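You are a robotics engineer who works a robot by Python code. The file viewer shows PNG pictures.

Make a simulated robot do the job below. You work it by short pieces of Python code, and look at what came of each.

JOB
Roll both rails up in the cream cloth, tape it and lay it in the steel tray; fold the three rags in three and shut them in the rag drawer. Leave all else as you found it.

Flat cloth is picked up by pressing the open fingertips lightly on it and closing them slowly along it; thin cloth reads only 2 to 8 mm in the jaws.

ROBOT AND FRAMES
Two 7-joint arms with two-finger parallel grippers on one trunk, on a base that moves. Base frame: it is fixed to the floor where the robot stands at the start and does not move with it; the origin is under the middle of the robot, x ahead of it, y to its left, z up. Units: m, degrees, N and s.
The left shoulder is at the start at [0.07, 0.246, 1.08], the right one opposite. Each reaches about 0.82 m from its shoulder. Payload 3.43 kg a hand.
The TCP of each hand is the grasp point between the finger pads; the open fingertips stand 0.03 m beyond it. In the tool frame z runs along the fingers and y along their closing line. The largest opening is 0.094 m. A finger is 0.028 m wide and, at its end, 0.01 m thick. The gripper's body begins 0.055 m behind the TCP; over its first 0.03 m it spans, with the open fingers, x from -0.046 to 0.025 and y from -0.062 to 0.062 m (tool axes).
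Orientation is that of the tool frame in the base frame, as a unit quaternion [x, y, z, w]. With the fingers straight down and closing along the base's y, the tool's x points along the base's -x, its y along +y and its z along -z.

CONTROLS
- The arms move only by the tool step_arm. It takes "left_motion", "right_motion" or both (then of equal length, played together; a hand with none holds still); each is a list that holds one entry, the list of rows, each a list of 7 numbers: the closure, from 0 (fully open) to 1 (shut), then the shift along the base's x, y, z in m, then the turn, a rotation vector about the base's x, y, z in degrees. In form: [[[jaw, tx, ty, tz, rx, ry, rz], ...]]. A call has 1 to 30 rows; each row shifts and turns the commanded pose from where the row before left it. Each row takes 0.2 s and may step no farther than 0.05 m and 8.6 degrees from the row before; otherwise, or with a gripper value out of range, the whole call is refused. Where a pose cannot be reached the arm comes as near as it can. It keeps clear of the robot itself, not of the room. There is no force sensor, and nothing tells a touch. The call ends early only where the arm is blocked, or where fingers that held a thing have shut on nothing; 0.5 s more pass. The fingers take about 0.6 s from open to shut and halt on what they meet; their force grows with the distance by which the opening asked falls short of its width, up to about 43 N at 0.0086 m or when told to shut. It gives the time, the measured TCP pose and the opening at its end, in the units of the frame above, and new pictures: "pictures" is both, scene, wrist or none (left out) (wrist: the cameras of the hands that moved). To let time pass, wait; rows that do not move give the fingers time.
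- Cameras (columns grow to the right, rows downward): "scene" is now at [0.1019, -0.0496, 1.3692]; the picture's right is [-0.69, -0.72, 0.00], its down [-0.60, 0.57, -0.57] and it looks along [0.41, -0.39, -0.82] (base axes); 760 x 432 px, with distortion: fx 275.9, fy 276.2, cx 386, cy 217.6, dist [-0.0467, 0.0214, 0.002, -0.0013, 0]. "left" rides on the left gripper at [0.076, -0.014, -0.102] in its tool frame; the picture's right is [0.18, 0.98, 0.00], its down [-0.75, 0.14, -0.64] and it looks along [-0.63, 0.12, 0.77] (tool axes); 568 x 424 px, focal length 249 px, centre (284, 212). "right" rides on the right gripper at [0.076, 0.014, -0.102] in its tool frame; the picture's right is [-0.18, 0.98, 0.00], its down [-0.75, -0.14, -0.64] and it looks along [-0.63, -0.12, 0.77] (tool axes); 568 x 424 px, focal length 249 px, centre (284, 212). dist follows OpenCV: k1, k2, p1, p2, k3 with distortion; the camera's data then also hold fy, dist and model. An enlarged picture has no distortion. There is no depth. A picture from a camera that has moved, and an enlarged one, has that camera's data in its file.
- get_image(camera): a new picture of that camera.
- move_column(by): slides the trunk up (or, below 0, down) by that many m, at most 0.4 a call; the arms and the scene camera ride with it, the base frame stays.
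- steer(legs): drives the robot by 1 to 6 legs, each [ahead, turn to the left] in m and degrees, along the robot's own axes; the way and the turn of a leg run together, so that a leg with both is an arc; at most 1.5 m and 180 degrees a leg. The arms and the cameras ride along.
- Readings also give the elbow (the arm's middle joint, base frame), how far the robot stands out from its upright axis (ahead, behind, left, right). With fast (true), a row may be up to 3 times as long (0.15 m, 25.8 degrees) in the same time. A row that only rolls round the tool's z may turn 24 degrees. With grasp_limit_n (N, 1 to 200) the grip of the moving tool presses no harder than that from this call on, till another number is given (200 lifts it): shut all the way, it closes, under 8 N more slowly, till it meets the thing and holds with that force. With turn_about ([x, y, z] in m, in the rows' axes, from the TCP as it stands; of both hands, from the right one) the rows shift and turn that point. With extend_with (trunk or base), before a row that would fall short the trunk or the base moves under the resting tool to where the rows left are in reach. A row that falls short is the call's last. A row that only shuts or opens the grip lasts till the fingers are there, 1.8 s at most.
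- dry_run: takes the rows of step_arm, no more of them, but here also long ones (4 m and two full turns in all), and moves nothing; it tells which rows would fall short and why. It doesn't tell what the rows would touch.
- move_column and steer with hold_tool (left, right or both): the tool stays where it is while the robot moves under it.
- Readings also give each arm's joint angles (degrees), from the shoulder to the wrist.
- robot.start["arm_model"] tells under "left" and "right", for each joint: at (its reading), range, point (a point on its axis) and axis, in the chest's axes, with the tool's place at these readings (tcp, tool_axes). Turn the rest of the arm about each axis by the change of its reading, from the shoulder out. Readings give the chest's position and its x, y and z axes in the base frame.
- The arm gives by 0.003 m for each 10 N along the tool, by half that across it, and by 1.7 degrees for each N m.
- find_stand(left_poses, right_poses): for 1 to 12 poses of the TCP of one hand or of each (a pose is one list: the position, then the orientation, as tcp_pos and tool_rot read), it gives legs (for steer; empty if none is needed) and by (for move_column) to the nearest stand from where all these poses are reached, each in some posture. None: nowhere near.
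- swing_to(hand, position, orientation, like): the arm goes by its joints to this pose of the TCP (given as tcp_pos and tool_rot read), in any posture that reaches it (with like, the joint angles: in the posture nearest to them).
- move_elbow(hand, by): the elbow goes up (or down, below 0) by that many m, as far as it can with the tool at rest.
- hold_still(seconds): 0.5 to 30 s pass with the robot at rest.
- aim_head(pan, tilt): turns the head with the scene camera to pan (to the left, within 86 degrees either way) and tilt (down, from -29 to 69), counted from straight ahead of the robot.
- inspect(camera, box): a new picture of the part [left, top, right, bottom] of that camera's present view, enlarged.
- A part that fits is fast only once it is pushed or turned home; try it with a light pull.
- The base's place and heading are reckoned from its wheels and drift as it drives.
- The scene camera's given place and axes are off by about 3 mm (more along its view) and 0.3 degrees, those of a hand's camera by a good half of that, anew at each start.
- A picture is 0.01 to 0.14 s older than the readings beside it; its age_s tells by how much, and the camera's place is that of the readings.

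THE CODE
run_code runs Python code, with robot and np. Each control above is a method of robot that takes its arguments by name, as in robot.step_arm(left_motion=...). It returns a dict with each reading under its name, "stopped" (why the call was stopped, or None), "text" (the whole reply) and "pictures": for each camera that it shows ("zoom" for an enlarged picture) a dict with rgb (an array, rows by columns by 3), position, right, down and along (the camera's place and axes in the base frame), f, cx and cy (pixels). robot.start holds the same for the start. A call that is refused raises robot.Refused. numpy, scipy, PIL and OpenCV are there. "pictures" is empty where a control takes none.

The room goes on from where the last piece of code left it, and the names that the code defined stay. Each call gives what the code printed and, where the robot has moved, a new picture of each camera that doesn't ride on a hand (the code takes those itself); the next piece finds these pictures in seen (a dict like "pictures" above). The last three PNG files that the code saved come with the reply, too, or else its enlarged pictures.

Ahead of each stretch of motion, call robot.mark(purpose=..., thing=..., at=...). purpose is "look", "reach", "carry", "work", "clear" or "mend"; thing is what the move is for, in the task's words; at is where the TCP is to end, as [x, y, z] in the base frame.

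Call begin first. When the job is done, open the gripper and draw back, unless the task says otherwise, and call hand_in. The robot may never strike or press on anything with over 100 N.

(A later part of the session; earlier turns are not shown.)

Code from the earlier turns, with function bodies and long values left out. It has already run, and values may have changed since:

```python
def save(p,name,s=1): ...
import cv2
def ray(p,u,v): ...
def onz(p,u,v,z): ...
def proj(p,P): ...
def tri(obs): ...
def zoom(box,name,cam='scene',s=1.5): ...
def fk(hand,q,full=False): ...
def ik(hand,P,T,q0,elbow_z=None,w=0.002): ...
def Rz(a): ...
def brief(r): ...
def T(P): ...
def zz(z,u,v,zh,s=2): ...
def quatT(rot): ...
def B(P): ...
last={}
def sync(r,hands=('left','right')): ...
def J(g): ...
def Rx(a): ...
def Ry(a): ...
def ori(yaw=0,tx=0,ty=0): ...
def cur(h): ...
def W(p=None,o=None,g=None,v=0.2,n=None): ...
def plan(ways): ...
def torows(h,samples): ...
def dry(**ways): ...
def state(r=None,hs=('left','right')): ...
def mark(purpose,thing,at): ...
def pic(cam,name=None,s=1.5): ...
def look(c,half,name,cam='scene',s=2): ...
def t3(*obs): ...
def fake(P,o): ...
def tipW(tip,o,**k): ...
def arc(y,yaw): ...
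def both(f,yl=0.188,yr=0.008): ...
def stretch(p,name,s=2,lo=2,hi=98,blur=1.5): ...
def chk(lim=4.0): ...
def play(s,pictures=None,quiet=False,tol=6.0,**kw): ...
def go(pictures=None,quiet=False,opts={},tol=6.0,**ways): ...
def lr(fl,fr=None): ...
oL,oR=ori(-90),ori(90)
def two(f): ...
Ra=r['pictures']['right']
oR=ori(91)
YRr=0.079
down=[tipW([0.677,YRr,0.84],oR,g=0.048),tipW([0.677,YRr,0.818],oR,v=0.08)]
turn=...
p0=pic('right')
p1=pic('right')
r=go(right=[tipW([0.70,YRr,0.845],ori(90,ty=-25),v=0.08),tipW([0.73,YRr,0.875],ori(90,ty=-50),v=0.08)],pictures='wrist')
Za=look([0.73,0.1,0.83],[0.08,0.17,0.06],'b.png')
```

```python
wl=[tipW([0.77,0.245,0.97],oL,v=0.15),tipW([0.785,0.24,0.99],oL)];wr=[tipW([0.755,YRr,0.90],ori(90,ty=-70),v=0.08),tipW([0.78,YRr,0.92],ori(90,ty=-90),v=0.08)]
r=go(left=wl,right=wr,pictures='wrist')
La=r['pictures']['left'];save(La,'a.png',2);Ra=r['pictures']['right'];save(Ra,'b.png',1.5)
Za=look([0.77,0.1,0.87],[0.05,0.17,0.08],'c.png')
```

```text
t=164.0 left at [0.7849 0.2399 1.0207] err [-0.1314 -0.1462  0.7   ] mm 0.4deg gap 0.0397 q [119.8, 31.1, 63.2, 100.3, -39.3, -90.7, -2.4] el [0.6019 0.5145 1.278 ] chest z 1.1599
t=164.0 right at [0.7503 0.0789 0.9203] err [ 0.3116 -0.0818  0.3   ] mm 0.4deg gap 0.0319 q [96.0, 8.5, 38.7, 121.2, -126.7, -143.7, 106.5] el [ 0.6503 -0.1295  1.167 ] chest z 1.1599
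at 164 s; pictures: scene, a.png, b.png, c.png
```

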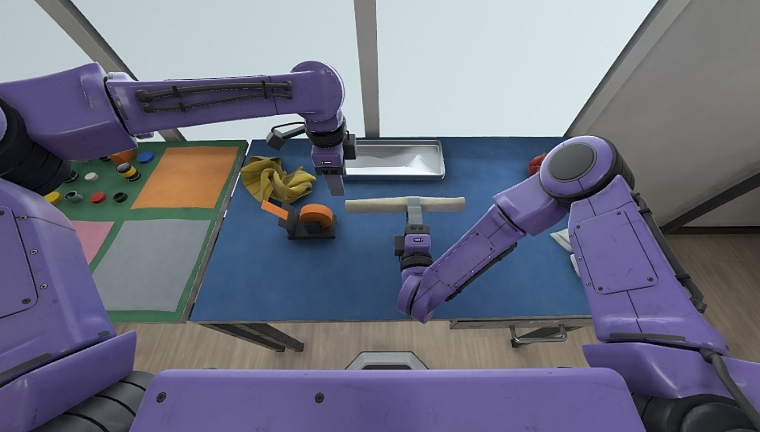

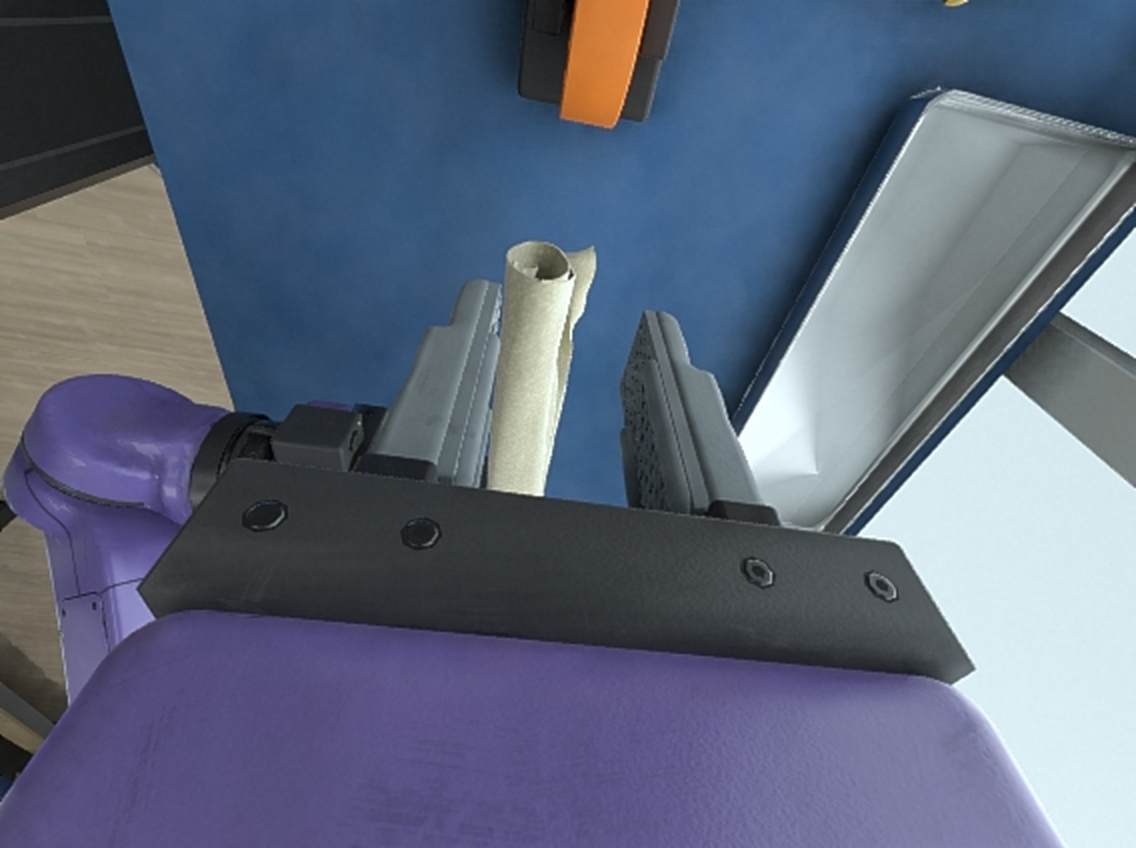

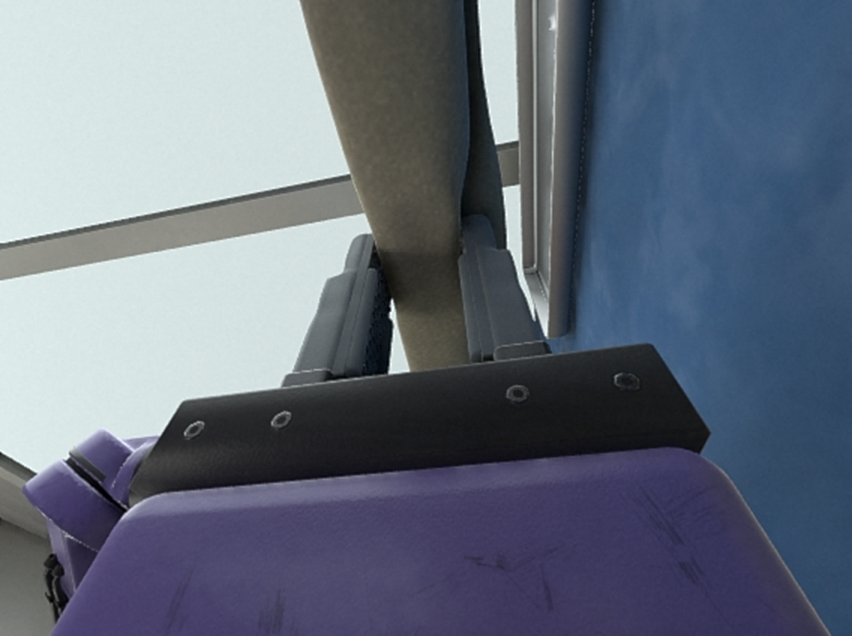

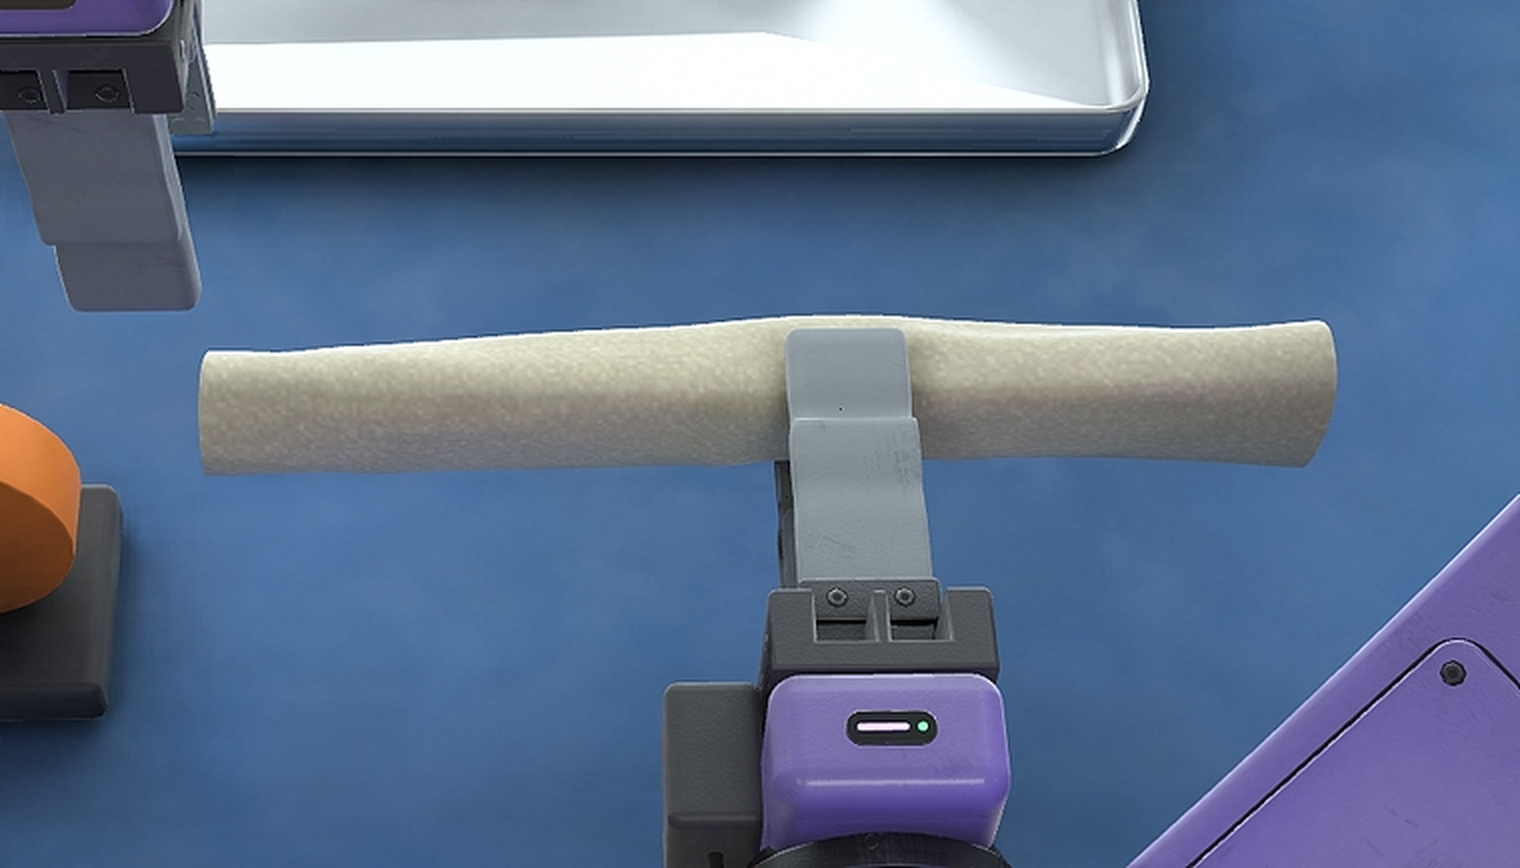

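```python
def onx(p,u,v,x,s=2):
    o,d=ray(p,u/s,v/s);o=T(o);d=T(d);return o+d*(x-o[0])/d[0]
def ony(p,u,v,y,s=2):
    o,d=ray(p,u/s,v/s);o=T(o);d=T(d);return o+d*(y-o[1])/d[1]
for x in(0.785,0.795): print([onx(Ra,u,v,x,1.5) for u,v in((480,20),(487,100),(500,180),(505,235))])
print('roll lower',[onx(Ra,u,v,0.775,1.5) for u,v in((468,20),(468,150))],'upper',[onx(Ra,u,v,0.77,1.5) for u,v in((307,20),(345,160))])
zl=robot.inspect(camera='left',box=[235,105,325,175])['pictures']['zoom'];save(zl,'a.png',2)
print([ony(La,u,v,0.232) for u,v in((505,258),(535,241),(572,265),(548,281),(594,247))])
```

```text
[array([0.785 , 0.0096, 0.8911]), array([0.785 , 0.03  , 0.8909]), array([0.785 , 0.0564, 0.8885]), array([0.785 , 0.0789, 0.8879])]
[array([0.795 , 0.01  , 0.8901]), array([0.795 , 0.0319, 0.8898]), array([0.795 , 0.0603, 0.8872]), array([0.795 , 0.0844, 0.8866])]
roll lower [array([0.775 , 0.0085, 0.8953]), array([0.775 , 0.041 , 0.8992])] upper [array([0.77  , 0.0006, 0.9359]), array([0.77  , 0.0352, 0.9376])]
[array([0.7584, 0.232 , 0.9161]), array([0.77  , 0.232 , 0.8907]), array([0.7874, 0.232 , 0.9108]), array([0.7774, 0.232 , 0.9312]), array([0.7984, 0.232 , 0.8845])]
at 164 s; pictures: a.png
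```

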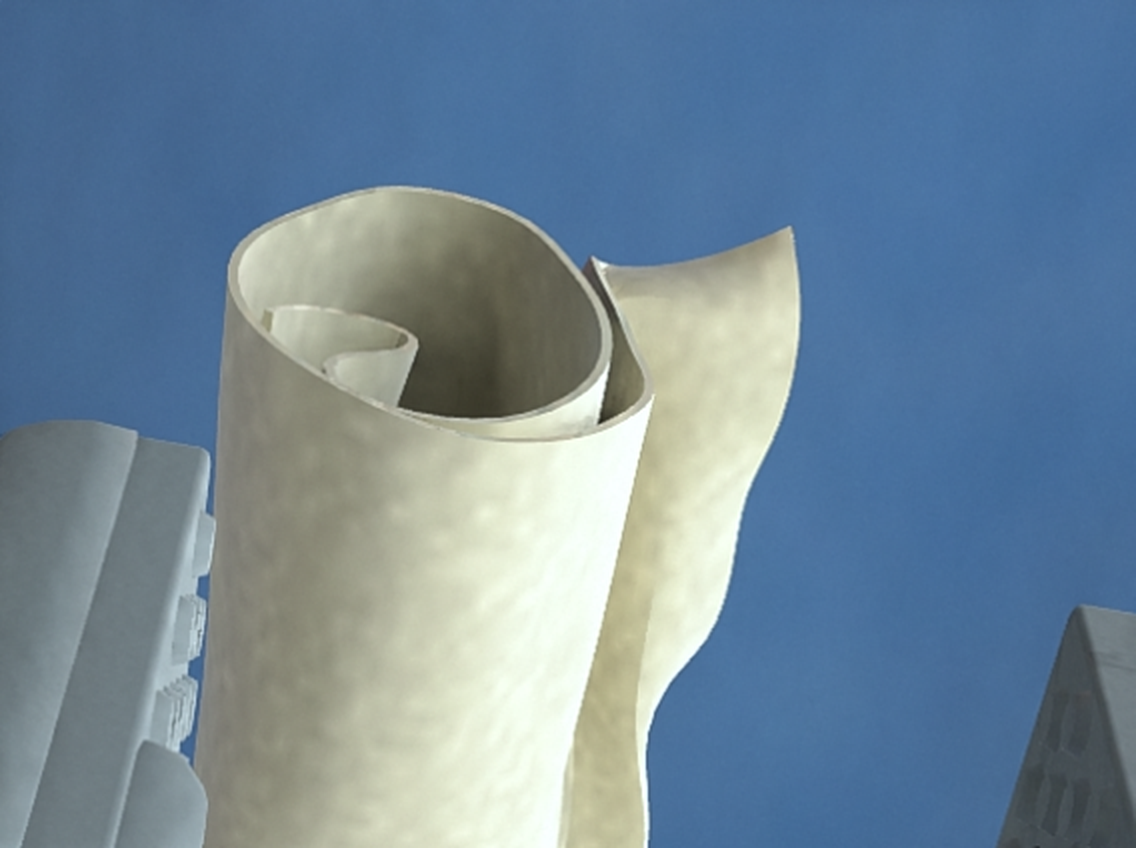

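```python
YLl=0.114
wl=[tipW([0.778,0.15,0.985],oL,g=0.046),tipW([0.776,YLl,0.96],oL,v=0.1),tipW([0.776,YLl,0.925],oL,v=0.07),tipW([0.776,YLl,0.902],oL,v=0.05),W(n=1)]
dry(left=wl)
mark('reach','rails in the cloth',[0.776,YLl,0.932])
r=go(left=wl,pictures='wrist',tol=3)
save(r['pictures']['left'],'a.png',1.5)
Za=look([0.77,0.1,0.87],[0.05,0.17,0.08],'b.png')
```

```text
dry 13 rows: every row is in reach
t=167.4 left at [0.7761 0.1138 0.9322] err [ 0.1434 -0.2053  0.2   ] mm 0.3deg gap 0.0466 q [108.8, 7.7, 62.2, 86.5, -45.2, -79.8, 2.9] el [0.6462 0.4004 1.241 ] chest z 1.1601
at 167 s; pictures: scene, a.png, b.png
```

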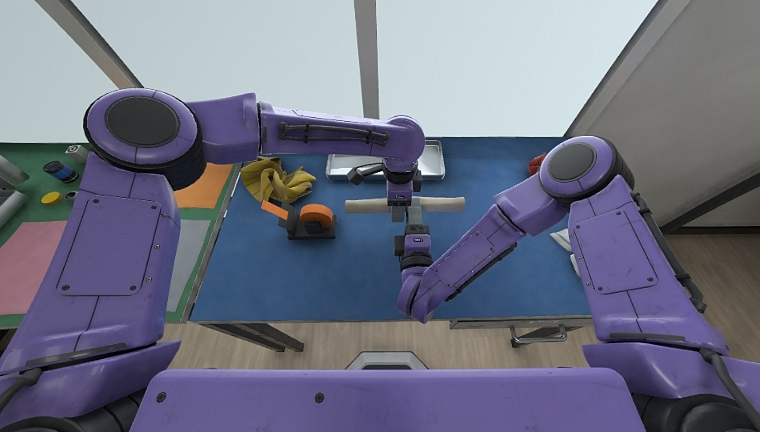

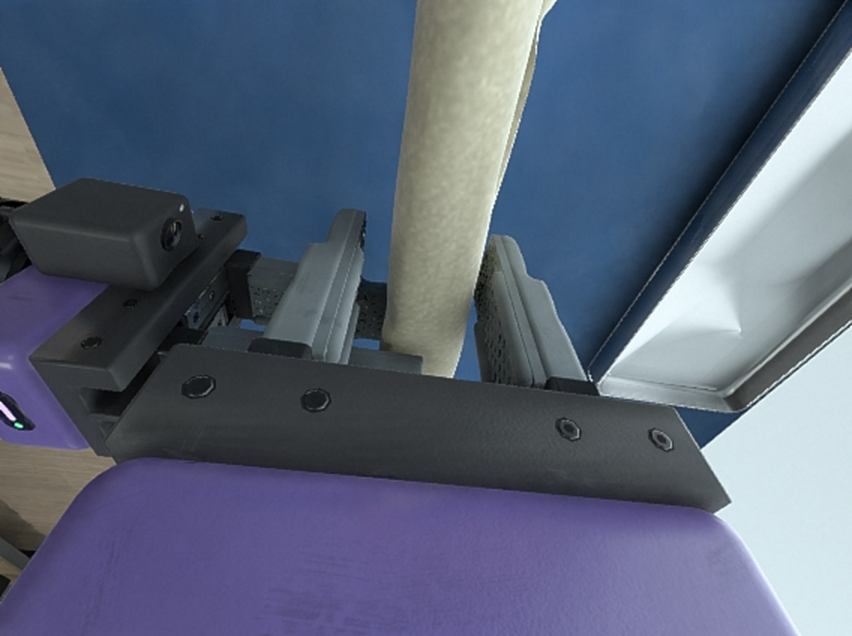

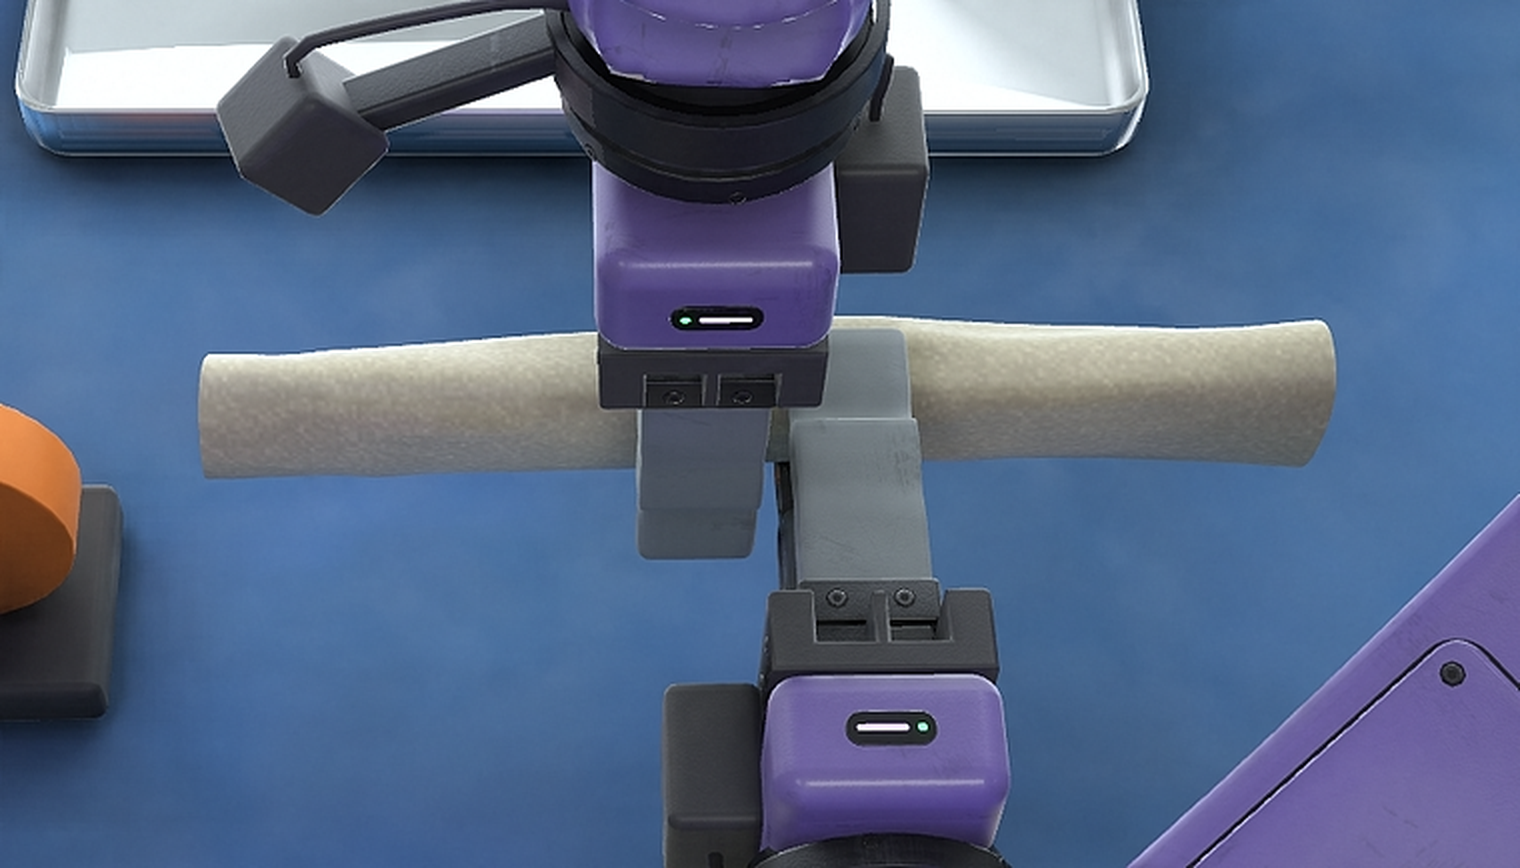

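```python
r=go(left=[tipW([0.7755,YLl,0.9015],oL,g=0.015,n=3),tipW([0.776,YLl,0.902],oL,g=0,n=1),W(n=2)],opts=dict(grasp_limit_n=40),pictures='wrist')
save(r['pictures']['left'],'a.png',1.5)
assert 0.011<r['left_finger_gap']<0.02
H=ori(90,ty=-90)
r=go(right=[W(g=0.05,n=1),W(n=2)],pictures='wrist');state(r,['left'])
save(r['pictures']['right'],'b.png',1.5)
Za=look([0.77,0.1,0.87],[0.05,0.17,0.08],'c.png')
```

```text
t=174.4 left at [0.7758 0.1137 0.9318] err [-0.2391 -0.3223 -0.2   ] mm 0.3deg gap 0.0191 q [108.9, 7.6, 62.0, 86.7, -45.3, -79.6, 2.9] el [0.6455 0.3992 1.241 ] chest z 1.1601
t=175.4 right at [0.7506 0.0787 0.9198] err [ 0.5906 -0.3102 -0.2   ] mm 0.4deg gap 0.0502 q [95.8, 8.5, 38.7, 121.0, -126.7, -143.8, 106.5] el [ 0.6503 -0.1295  1.167 ] chest z 1.1601
t=175.4 left at [0.7755 0.114  0.9314] err [-0.4517  0.031  -0.6   ] mm 0.3deg gap 0.0191 q [109.0, 7.6, 62.0, 86.8, -45.4, -79.5, 3.0] el [0.6455 0.3992 1.241 ] chest z 1.1601
at 176 s; pictures: scene, a.png, b.png, c.png
```

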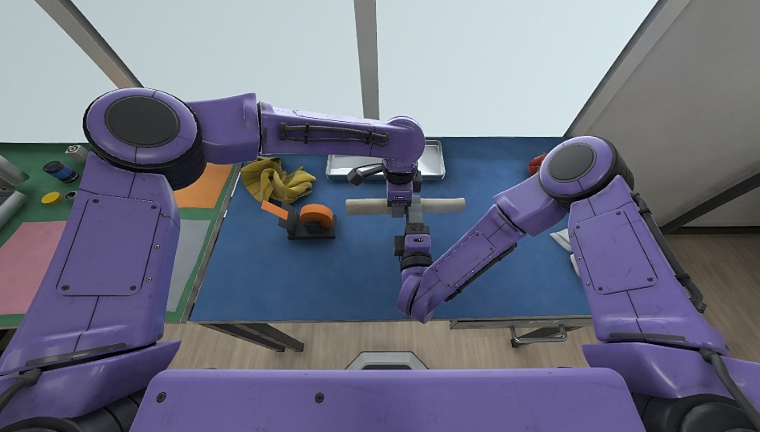

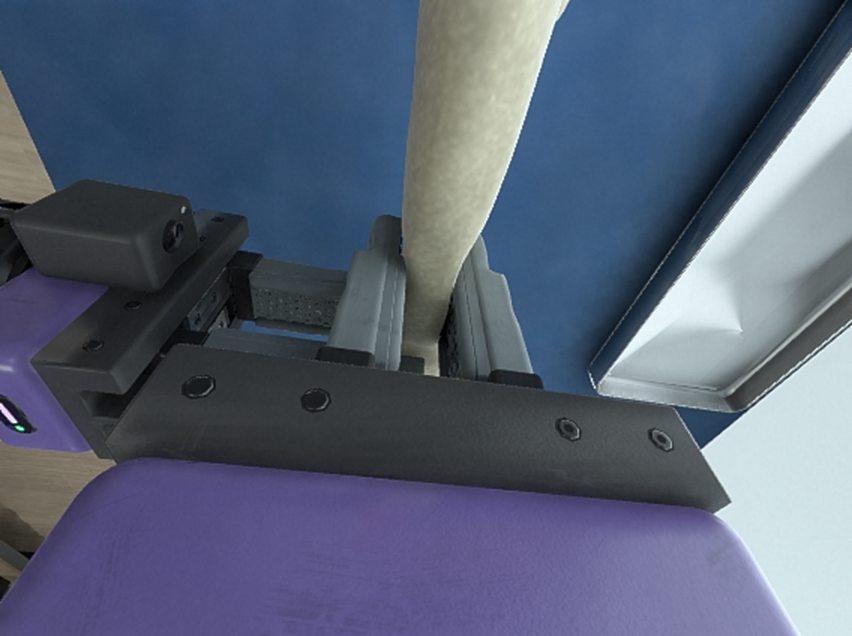

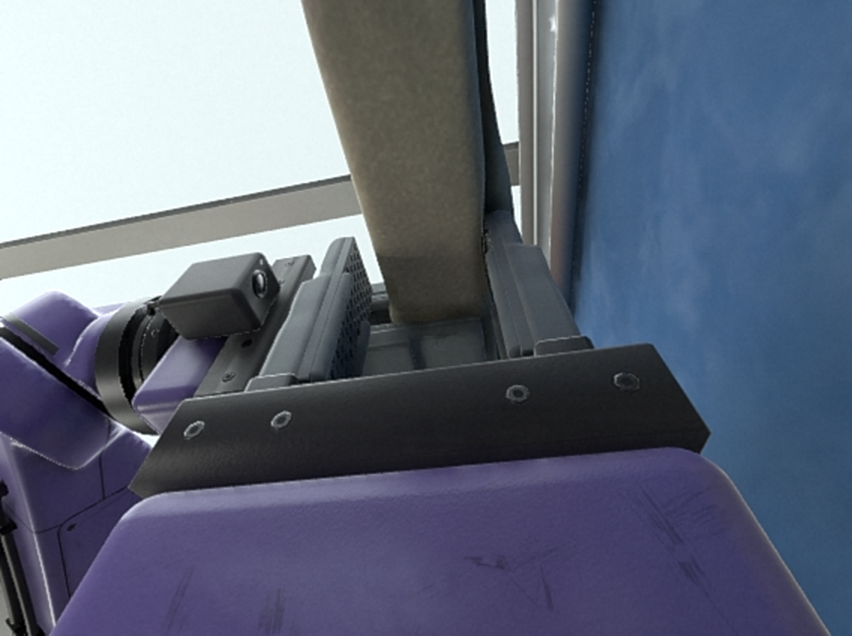

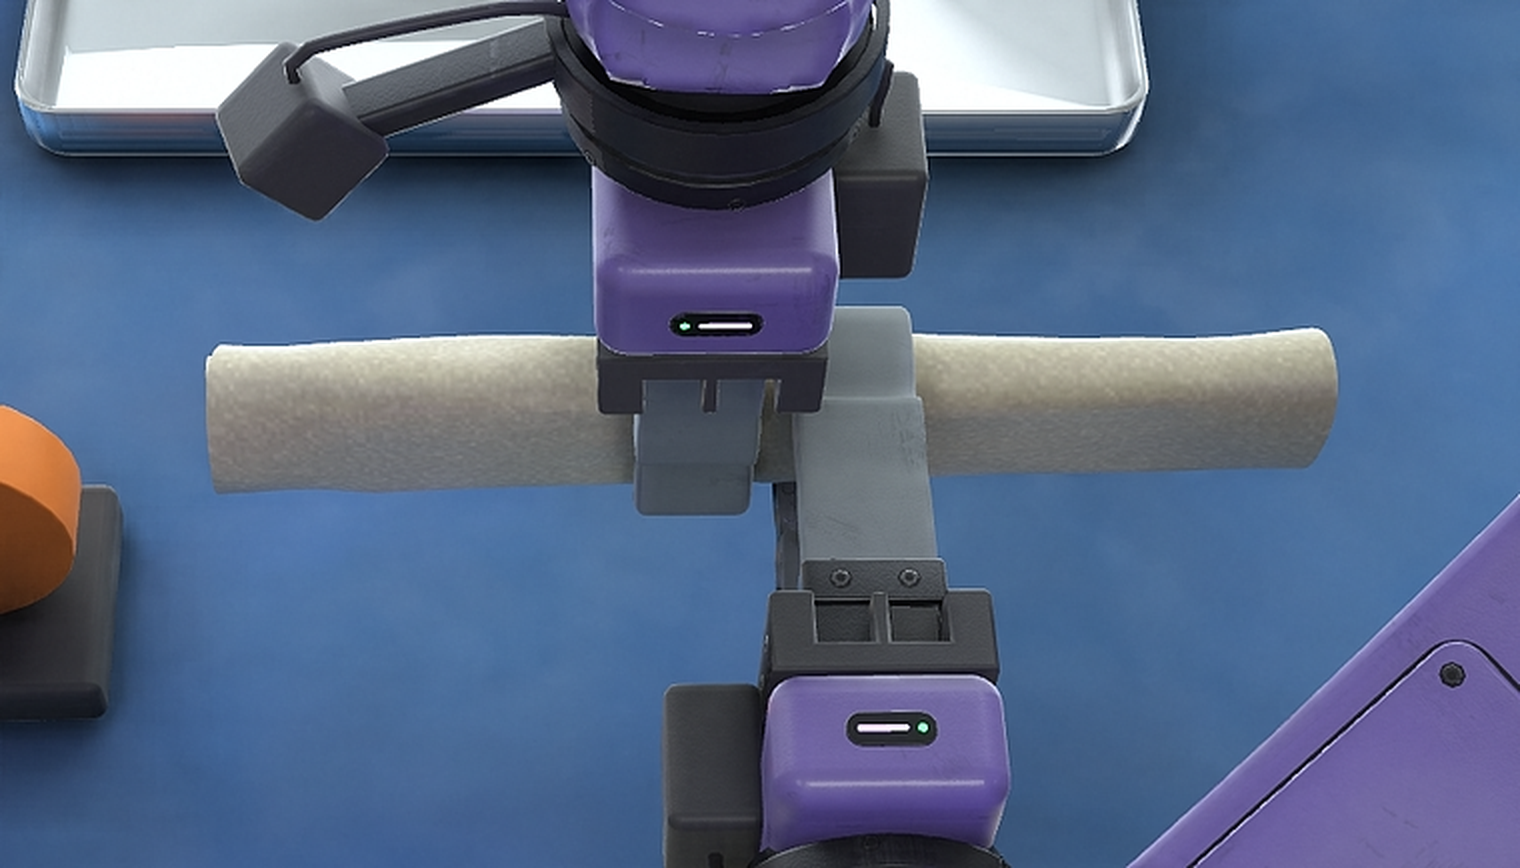

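```python
HL=ori(-90,ty=-90)
wr=[tipW([0.75,0.075,0.92],H,v=0.1),tipW([0.745,-0.01,0.93],ori(90,ty=-80)),tipW([0.745,-0.04,0.97],ori(90,ty=-50)),tipW([0.765,-0.04,0.995],ori(90,ty=-25)),tipW([0.775,-0.035,0.995],ori(90),g=0.05),W(n=1)]
wl=[W(),W(),tipW([0.78,YLl,0.905],ori(-90,ty=-15)),tipW([0.785,YLl,0.912],ori(-90,ty=-40)),tipW([0.79,YLl,0.918],ori(-90,ty=-65)),tipW([0.795,YLl,0.92],ori(-90,ty=-88))]
dry(left=wl,right=wr)
```

```text
dry 20 rows: right hand would fall short: row 6, 7, 8, 9, 10, 11, 12 (row 6: joint 4 at its end (1 is at the shoulder); short by 0.004 m and 2.0 degrees; another posture of the arm reaches the last pose; with extend_with the robot looks for a place from which the rows are in reach)
at 176 s; pictures: scene
```

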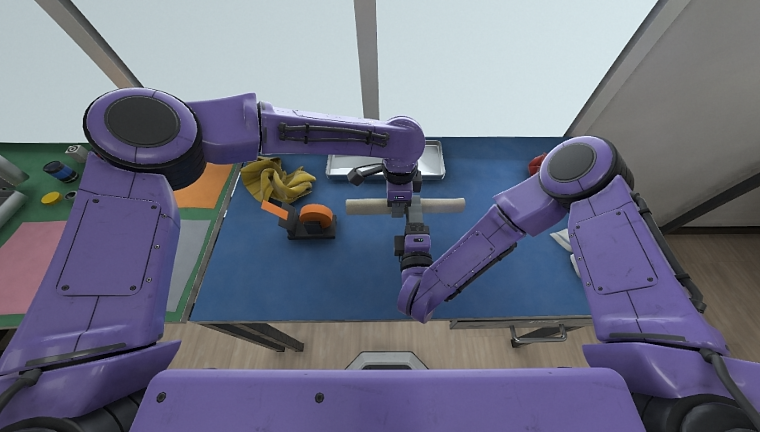

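```python
wr=[W(),tipW([0.80,0.0,0.925],ori(90,ty=-75)),tipW([0.805,-0.03,0.955],ori(90,ty=-50)),tipW([0.815,-0.035,0.99],ori(90,ty=-25)),tipW([0.825,-0.035,0.995],ori(90),g=0.05),W(n=1)]
wl=[tipW([0.83,YLl,0.902],oL,v=0.1),tipW([0.84,YLl,0.902],oL),tipW([0.843,YLl,0.905],ori(-90,ty=-15)),tipW([0.843,YLl,0.912],ori(-90,ty=-40)),tipW([0.84,YLl,0.918],ori(-90,ty=-65)),tipW([0.835,YLl,0.92],ori(-90,ty=-88))]
dry(left=wl,right=wr)
```

```text
dry 21 rows: every row is in reach
at 176 s; pictures: scene
```

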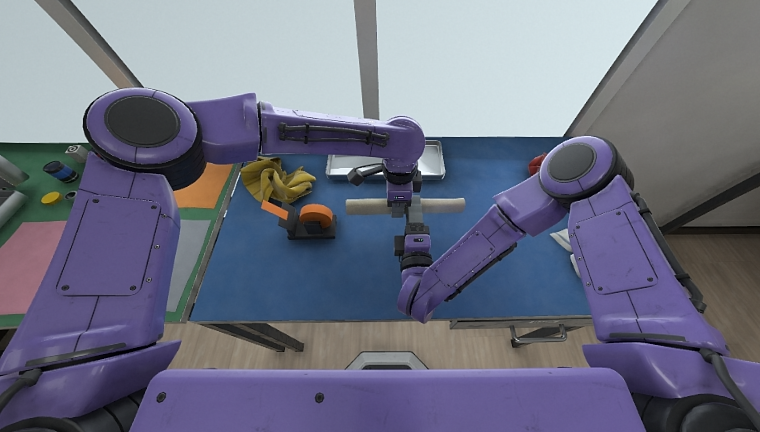

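```python
mark('work','rails in the cloth: roll over',[0.805,YLl,0.92])
r=go(left=wl,right=wr,pictures='wrist')
La=r['pictures']['left'];save(La,'a.png',1.5);Ra=r['pictures']['right']
zr=robot.inspect(camera='right',box=[200,90,380,270])['pictures']['zoom'];save(zr,'b.png',2)
Za=look([0.82,0.1,0.88],[0.05,0.17,0.06],'c.png')
```

```text
t=181.2 left at [0.805  0.1135 0.9215] err [-0.0328 -0.485   0.453 ] mm 0.4deg gap 0.0187 q [102.1, -10.8, 39.7, 102.7, -120.2, -121.5, 96.4] el [0.6453 0.3144 1.197 ] chest z 1.1605
t=181.2 right at [ 0.8251 -0.0348  1.0257] err [0.1218 0.2227 0.7   ] mm 0.3deg gap 0.05 q [139.6, 19.4, 30.0, 93.5, -18.3, -72.3, -36.4] el [ 0.559  -0.1867  1.355 ] chest z 1.1605
at 181 s; pictures: scene, a.png, b.png, c.png
```

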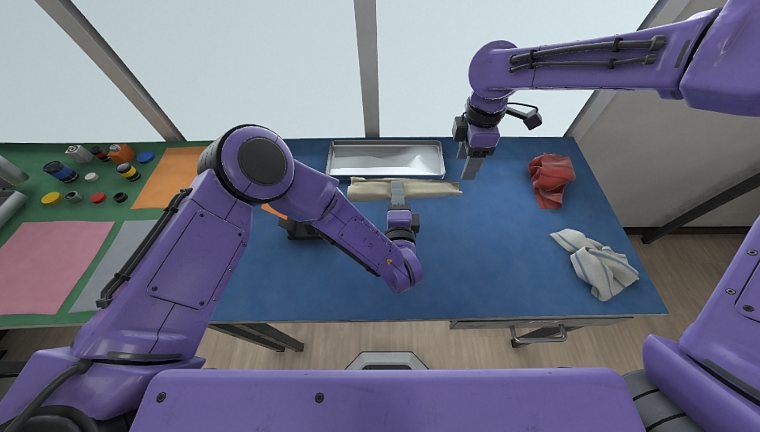

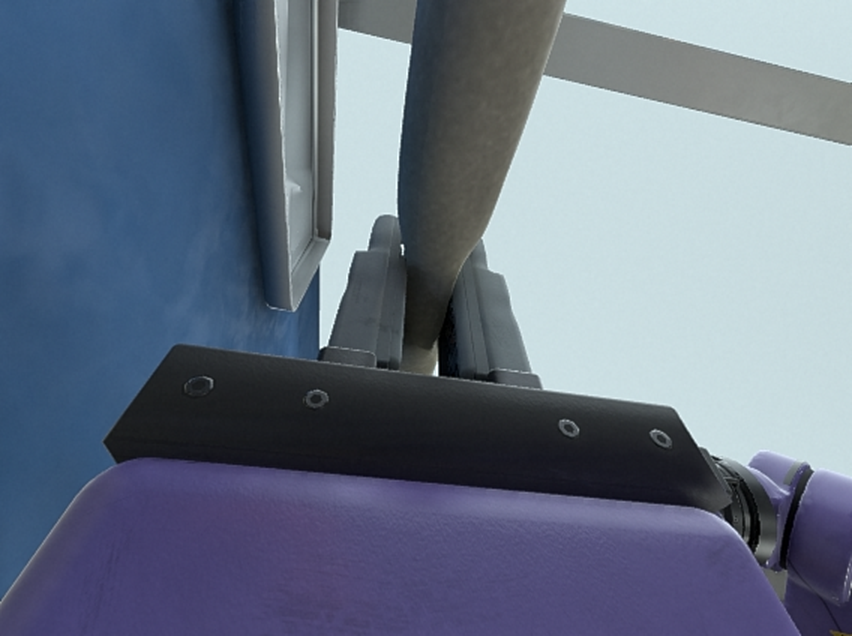

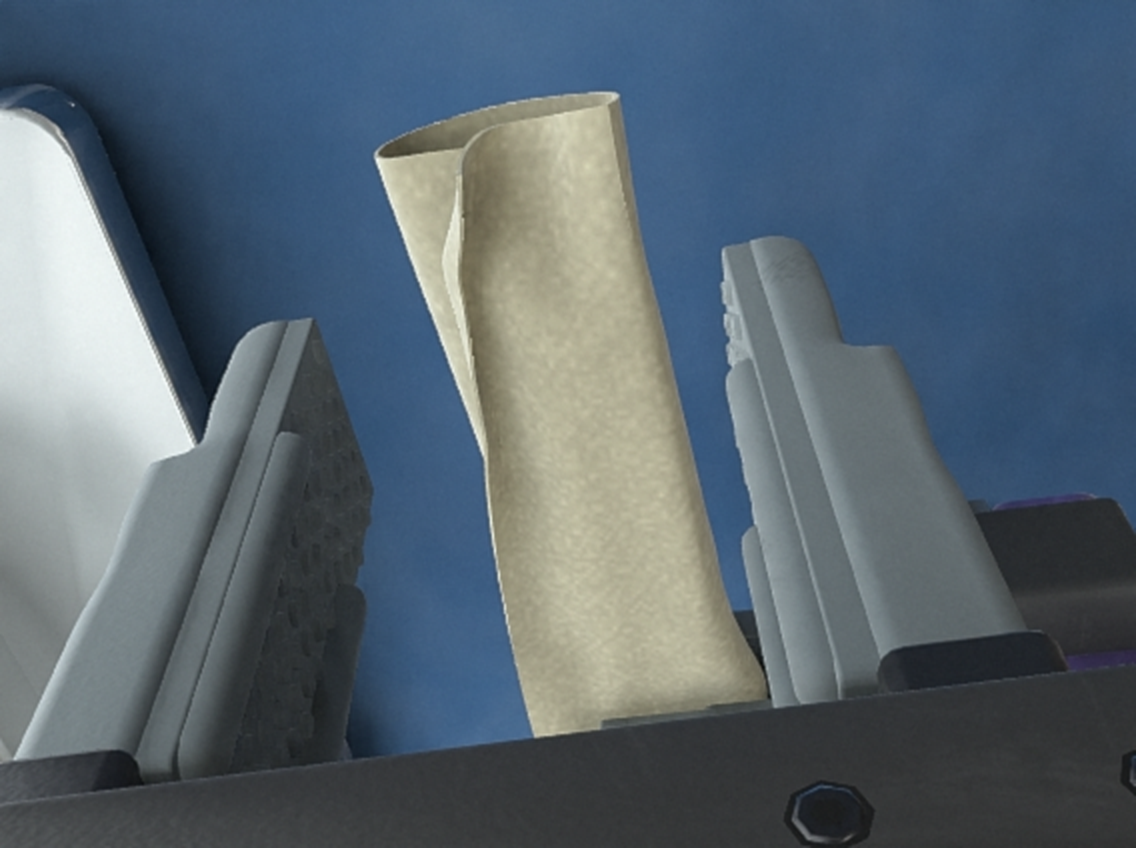

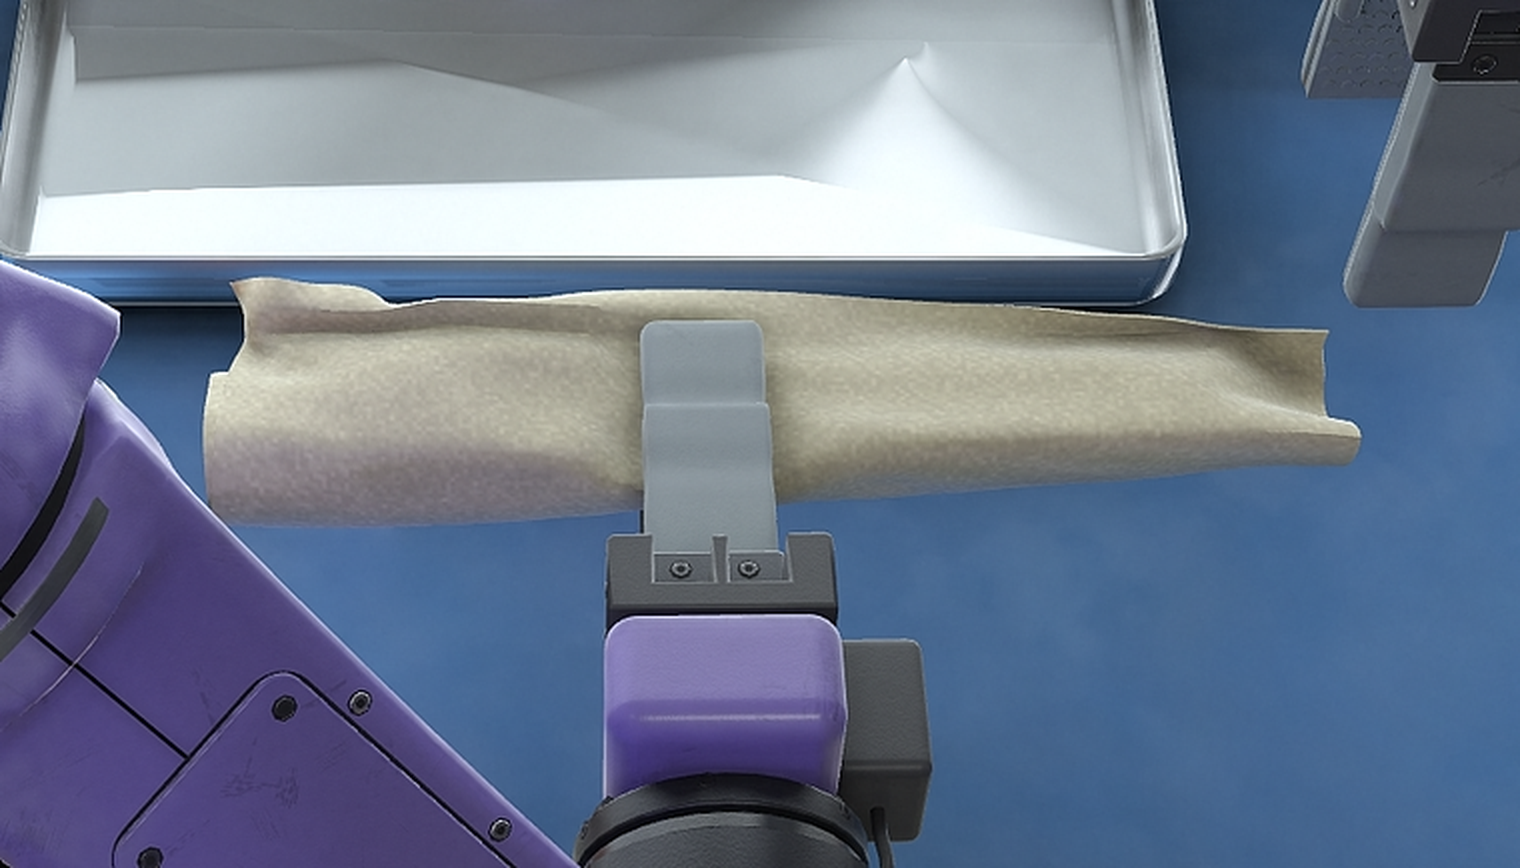

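```python
print('far silhouette',[zz(zr,u,v,0.92) for u,v in((375,156),(430,310),(485,450))]);print('flap edge',[zz(zr,u,v,0.935) for u,v in((487,480),(500,580),(530,730))]);print('near',[zz(zr,u,v,0.925) for u,v in((622,100),(650,290),(690,460),(730,620),(766,690))])
print('scene flap edge',[zz(Za,u,v,0.933) for u,v in((560,295),(700,290),(850,298),(1000,305))],'near',[zz(Za,u,v,0.92) for u,v in((400,524),(620,512),(850,492),(1100,478))])
mark('reach','rails in the cloth',[0.82,0.071,0.935])
r=go(right=[tipW([0.82,0.05,0.985],ori(90),g=0.058),tipW([0.818,0.071,0.965],ori(90),v=0.1),W(n=1)],pictures='wrist',tol=3)
Ra=r['pictures']['right'];save(Ra,'a.png',2)
```

```text
far silhouette [array([ 0.8555, -0.0404,  0.92  ]), array([ 0.8533, -0.0094,  0.92  ]), array([0.8498, 0.0245, 0.92  ])]
flap edge [array([0.8482, 0.0219, 0.935 ]), array([0.8512, 0.0481, 0.935 ]), array([0.8539, 0.0957, 0.935 ])]
near [array([ 0.8109, -0.0434,  0.925 ]), array([ 0.8107, -0.0081,  0.925 ]), array([0.8075, 0.0316, 0.925 ]), array([0.8031, 0.0781, 0.925 ]), array([0.7964, 0.1029, 0.925 ])]
scene flap edge [array([0.8452, 0.1456, 0.933 ]), array([0.8464, 0.1119, 0.933 ]), array([0.8434, 0.0759, 0.933 ]), array([0.8408, 0.04  , 0.933 ])] near [array([0.7875, 0.1835, 0.92  ]), array([0.7903, 0.1321, 0.92  ]), array([0.7954, 0.0779, 0.92  ]), array([0.7987, 0.0186, 0.92  ])]
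t=183.0 right at [0.8183 0.0711 0.9958] err [0.2536 0.1428 0.8   ] mm 0.2deg gap 0.058 q [133.5, 5.9, 36.0, 88.5, -16.0, -68.3, -28.5] el [ 0.587  -0.1175  1.342 ] chest z 1.1598
at 183 s; pictures: scene, a.png
```

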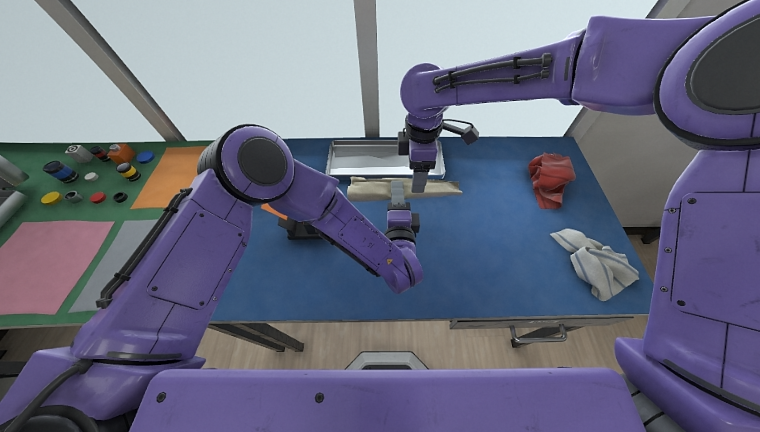

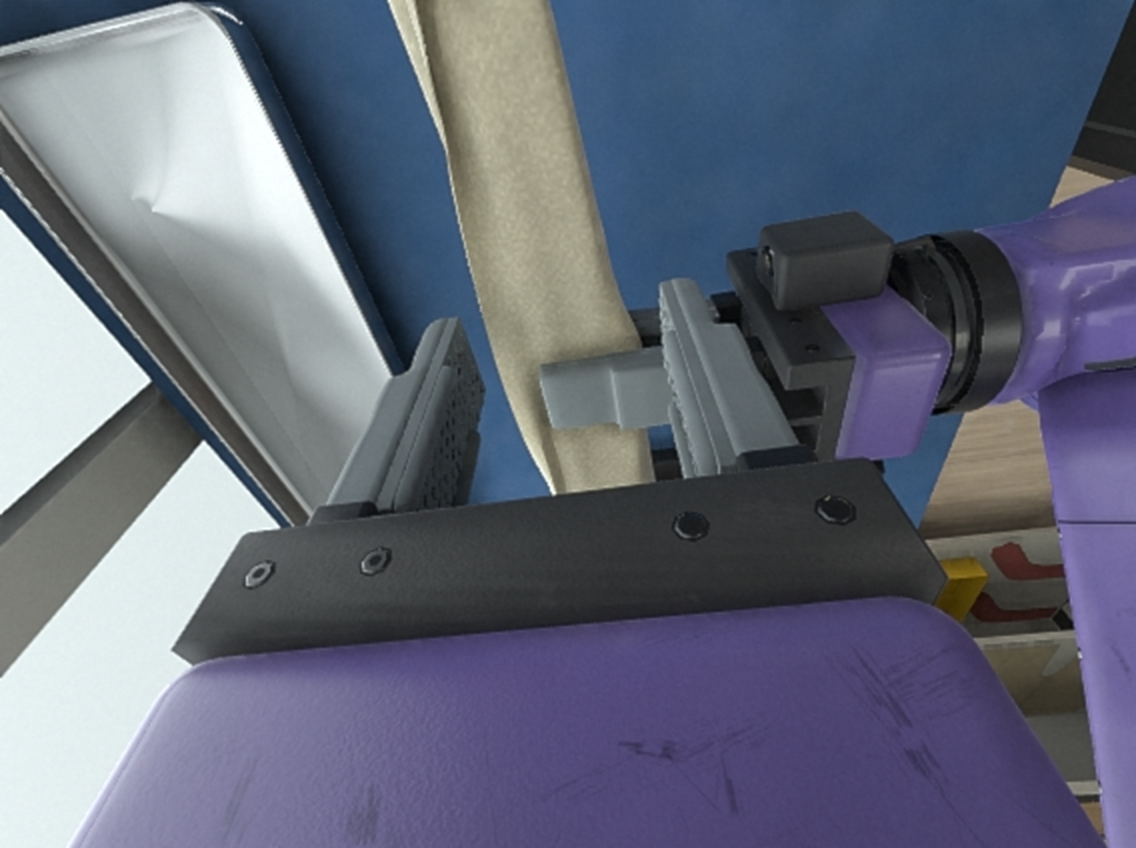

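```python
print([zz(Ra,u,v,0.933) for u,v in((455,200),(480,300),(510,390))],[zz(Ra,u,v,0.922) for u,v in((575,110),(605,240),(630,320))])
o=ori(93.5);Y2=0.071
r=go(right=[tipW([0.8205,Y2,0.945],o,g=0.05,v=0.07),tipW([0.8205,Y2,0.905],o,v=0.05),W(n=1)],pictures='wrist',tol=3);state(r,['left'])
save(r['pictures']['right'],'a.png',1.5)
La=pic('left','b.png')
```

```text
[array([0.8486, 0.0345, 0.933 ]), array([0.8511, 0.0686, 0.933 ]), array([0.8509, 0.1091, 0.933 ])] [array([0.8074, 0.0193, 0.922 ]), array([0.804 , 0.0597, 0.922 ]), array([0.7988, 0.0926, 0.922 ])]
t=184.7 right at [0.8205 0.0708 0.9355] err [-0.0414 -0.2287  0.5   ] mm 0.4deg gap 0.05 q [127.0, 4.2, 33.9, 88.1, -22.0, -60.2, -32.8] el [ 0.6065 -0.1095  1.315 ] chest z 1.1598
t=184.7 left at [0.8048 0.1134 0.9216] err [-0.1948 -0.6391  0.553 ] mm 0.2deg gap 0.0187 q [102.1, -10.8, 39.8, 102.7, -120.1, -121.9, 96.9] el [0.6453 0.3144 1.196 ] chest z 1.1598
at 185 s; pictures: scene, a.png, b.png
```

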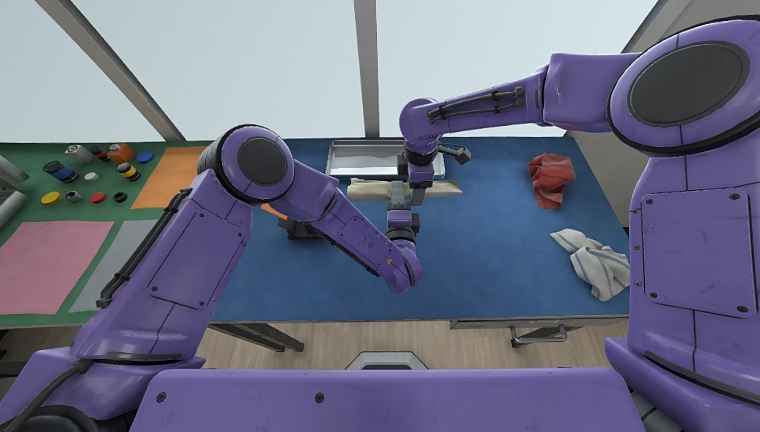

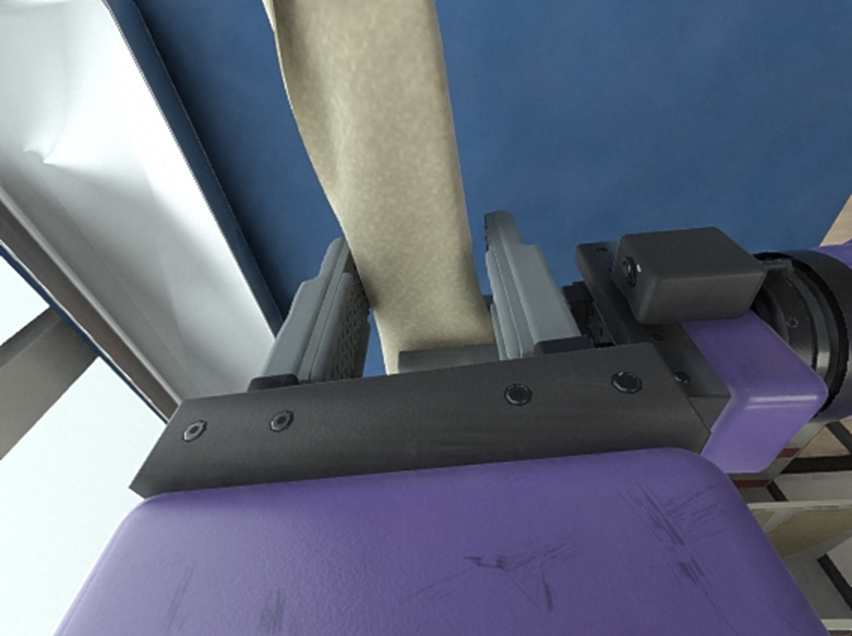

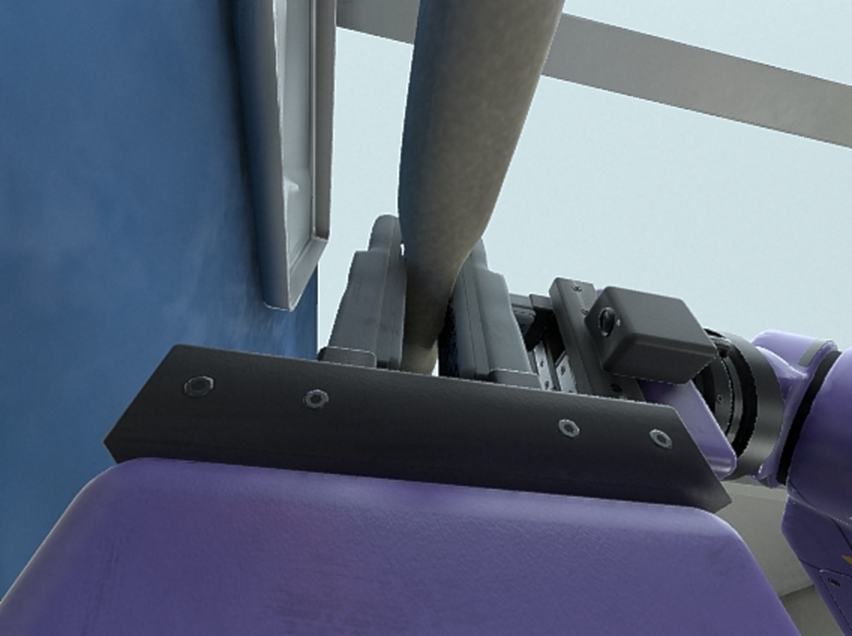

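```python
r=go(right=[tipW([0.821,Y2,0.9045],o,g=0.03,n=3),tipW([0.8215,Y2,0.905],o,g=0,n=1),W(n=2)],opts=dict(grasp_limit_n=43),pictures='wrist');state(r,['left'])
save(r['pictures']['right'],'a.png',1.5)
assert 0.03<r['right_finger_gap']<0.04
wl=[W(g=0.04,n=1),W(n=1),tipW([0.815,YLl,0.92],ori(-90,ty=-88),v=0.1),tipW([0.80,0.20,0.93],ori(-90,ty=-75)),tipW([0.79,0.27,0.97],ori(-80,ty=-45)),tipW([0.78,0.36,1.0],ori(-50,ty=-20),g=0.03),tipW([0.78,0.44,1.0],ori(-20,tx=-20)),tipW([0.78,0.49,0.985],ori(0,tx=-45))]
wr=[W(n=1),W(n=1),tipW([0.855,Y2,0.905],o,v=0.1),tipW([0.86,Y2,0.905],ori(92)),tipW([0.855,Y2,0.908],ori(90,ty=-25)),tipW([0.84,Y2,0.912],ori(90,ty=-55)),tipW([0.82,Y2,0.915],ori(90,ty=-80)),tipW([0.81,Y2,0.915],ori(90,ty=-88))]
dry(left=wl,right=wr)
```

```text
t=186.2 right at [0.8216 0.0706 0.9354] err [ 0.0611 -0.4145  0.4   ] mm 0.3deg gap 0.0323 q [126.8, 4.2, 34.0, 87.8, -22.0, -60.4, -33.2] el [ 0.6075 -0.1092  1.314 ] chest z 1.1598
t=186.2 left at [0.8055 0.1135 0.9218] err [ 0.5038 -0.53    0.753 ] mm 0.3deg gap 0.0187 q [102.2, -10.8, 39.8, 102.6, -120.1, -121.6, 96.6] el [0.6453 0.3144 1.197 ] chest z 1.1598
dry 26 rows: every row is in reach
at 186 s; pictures: scene, a.png
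```

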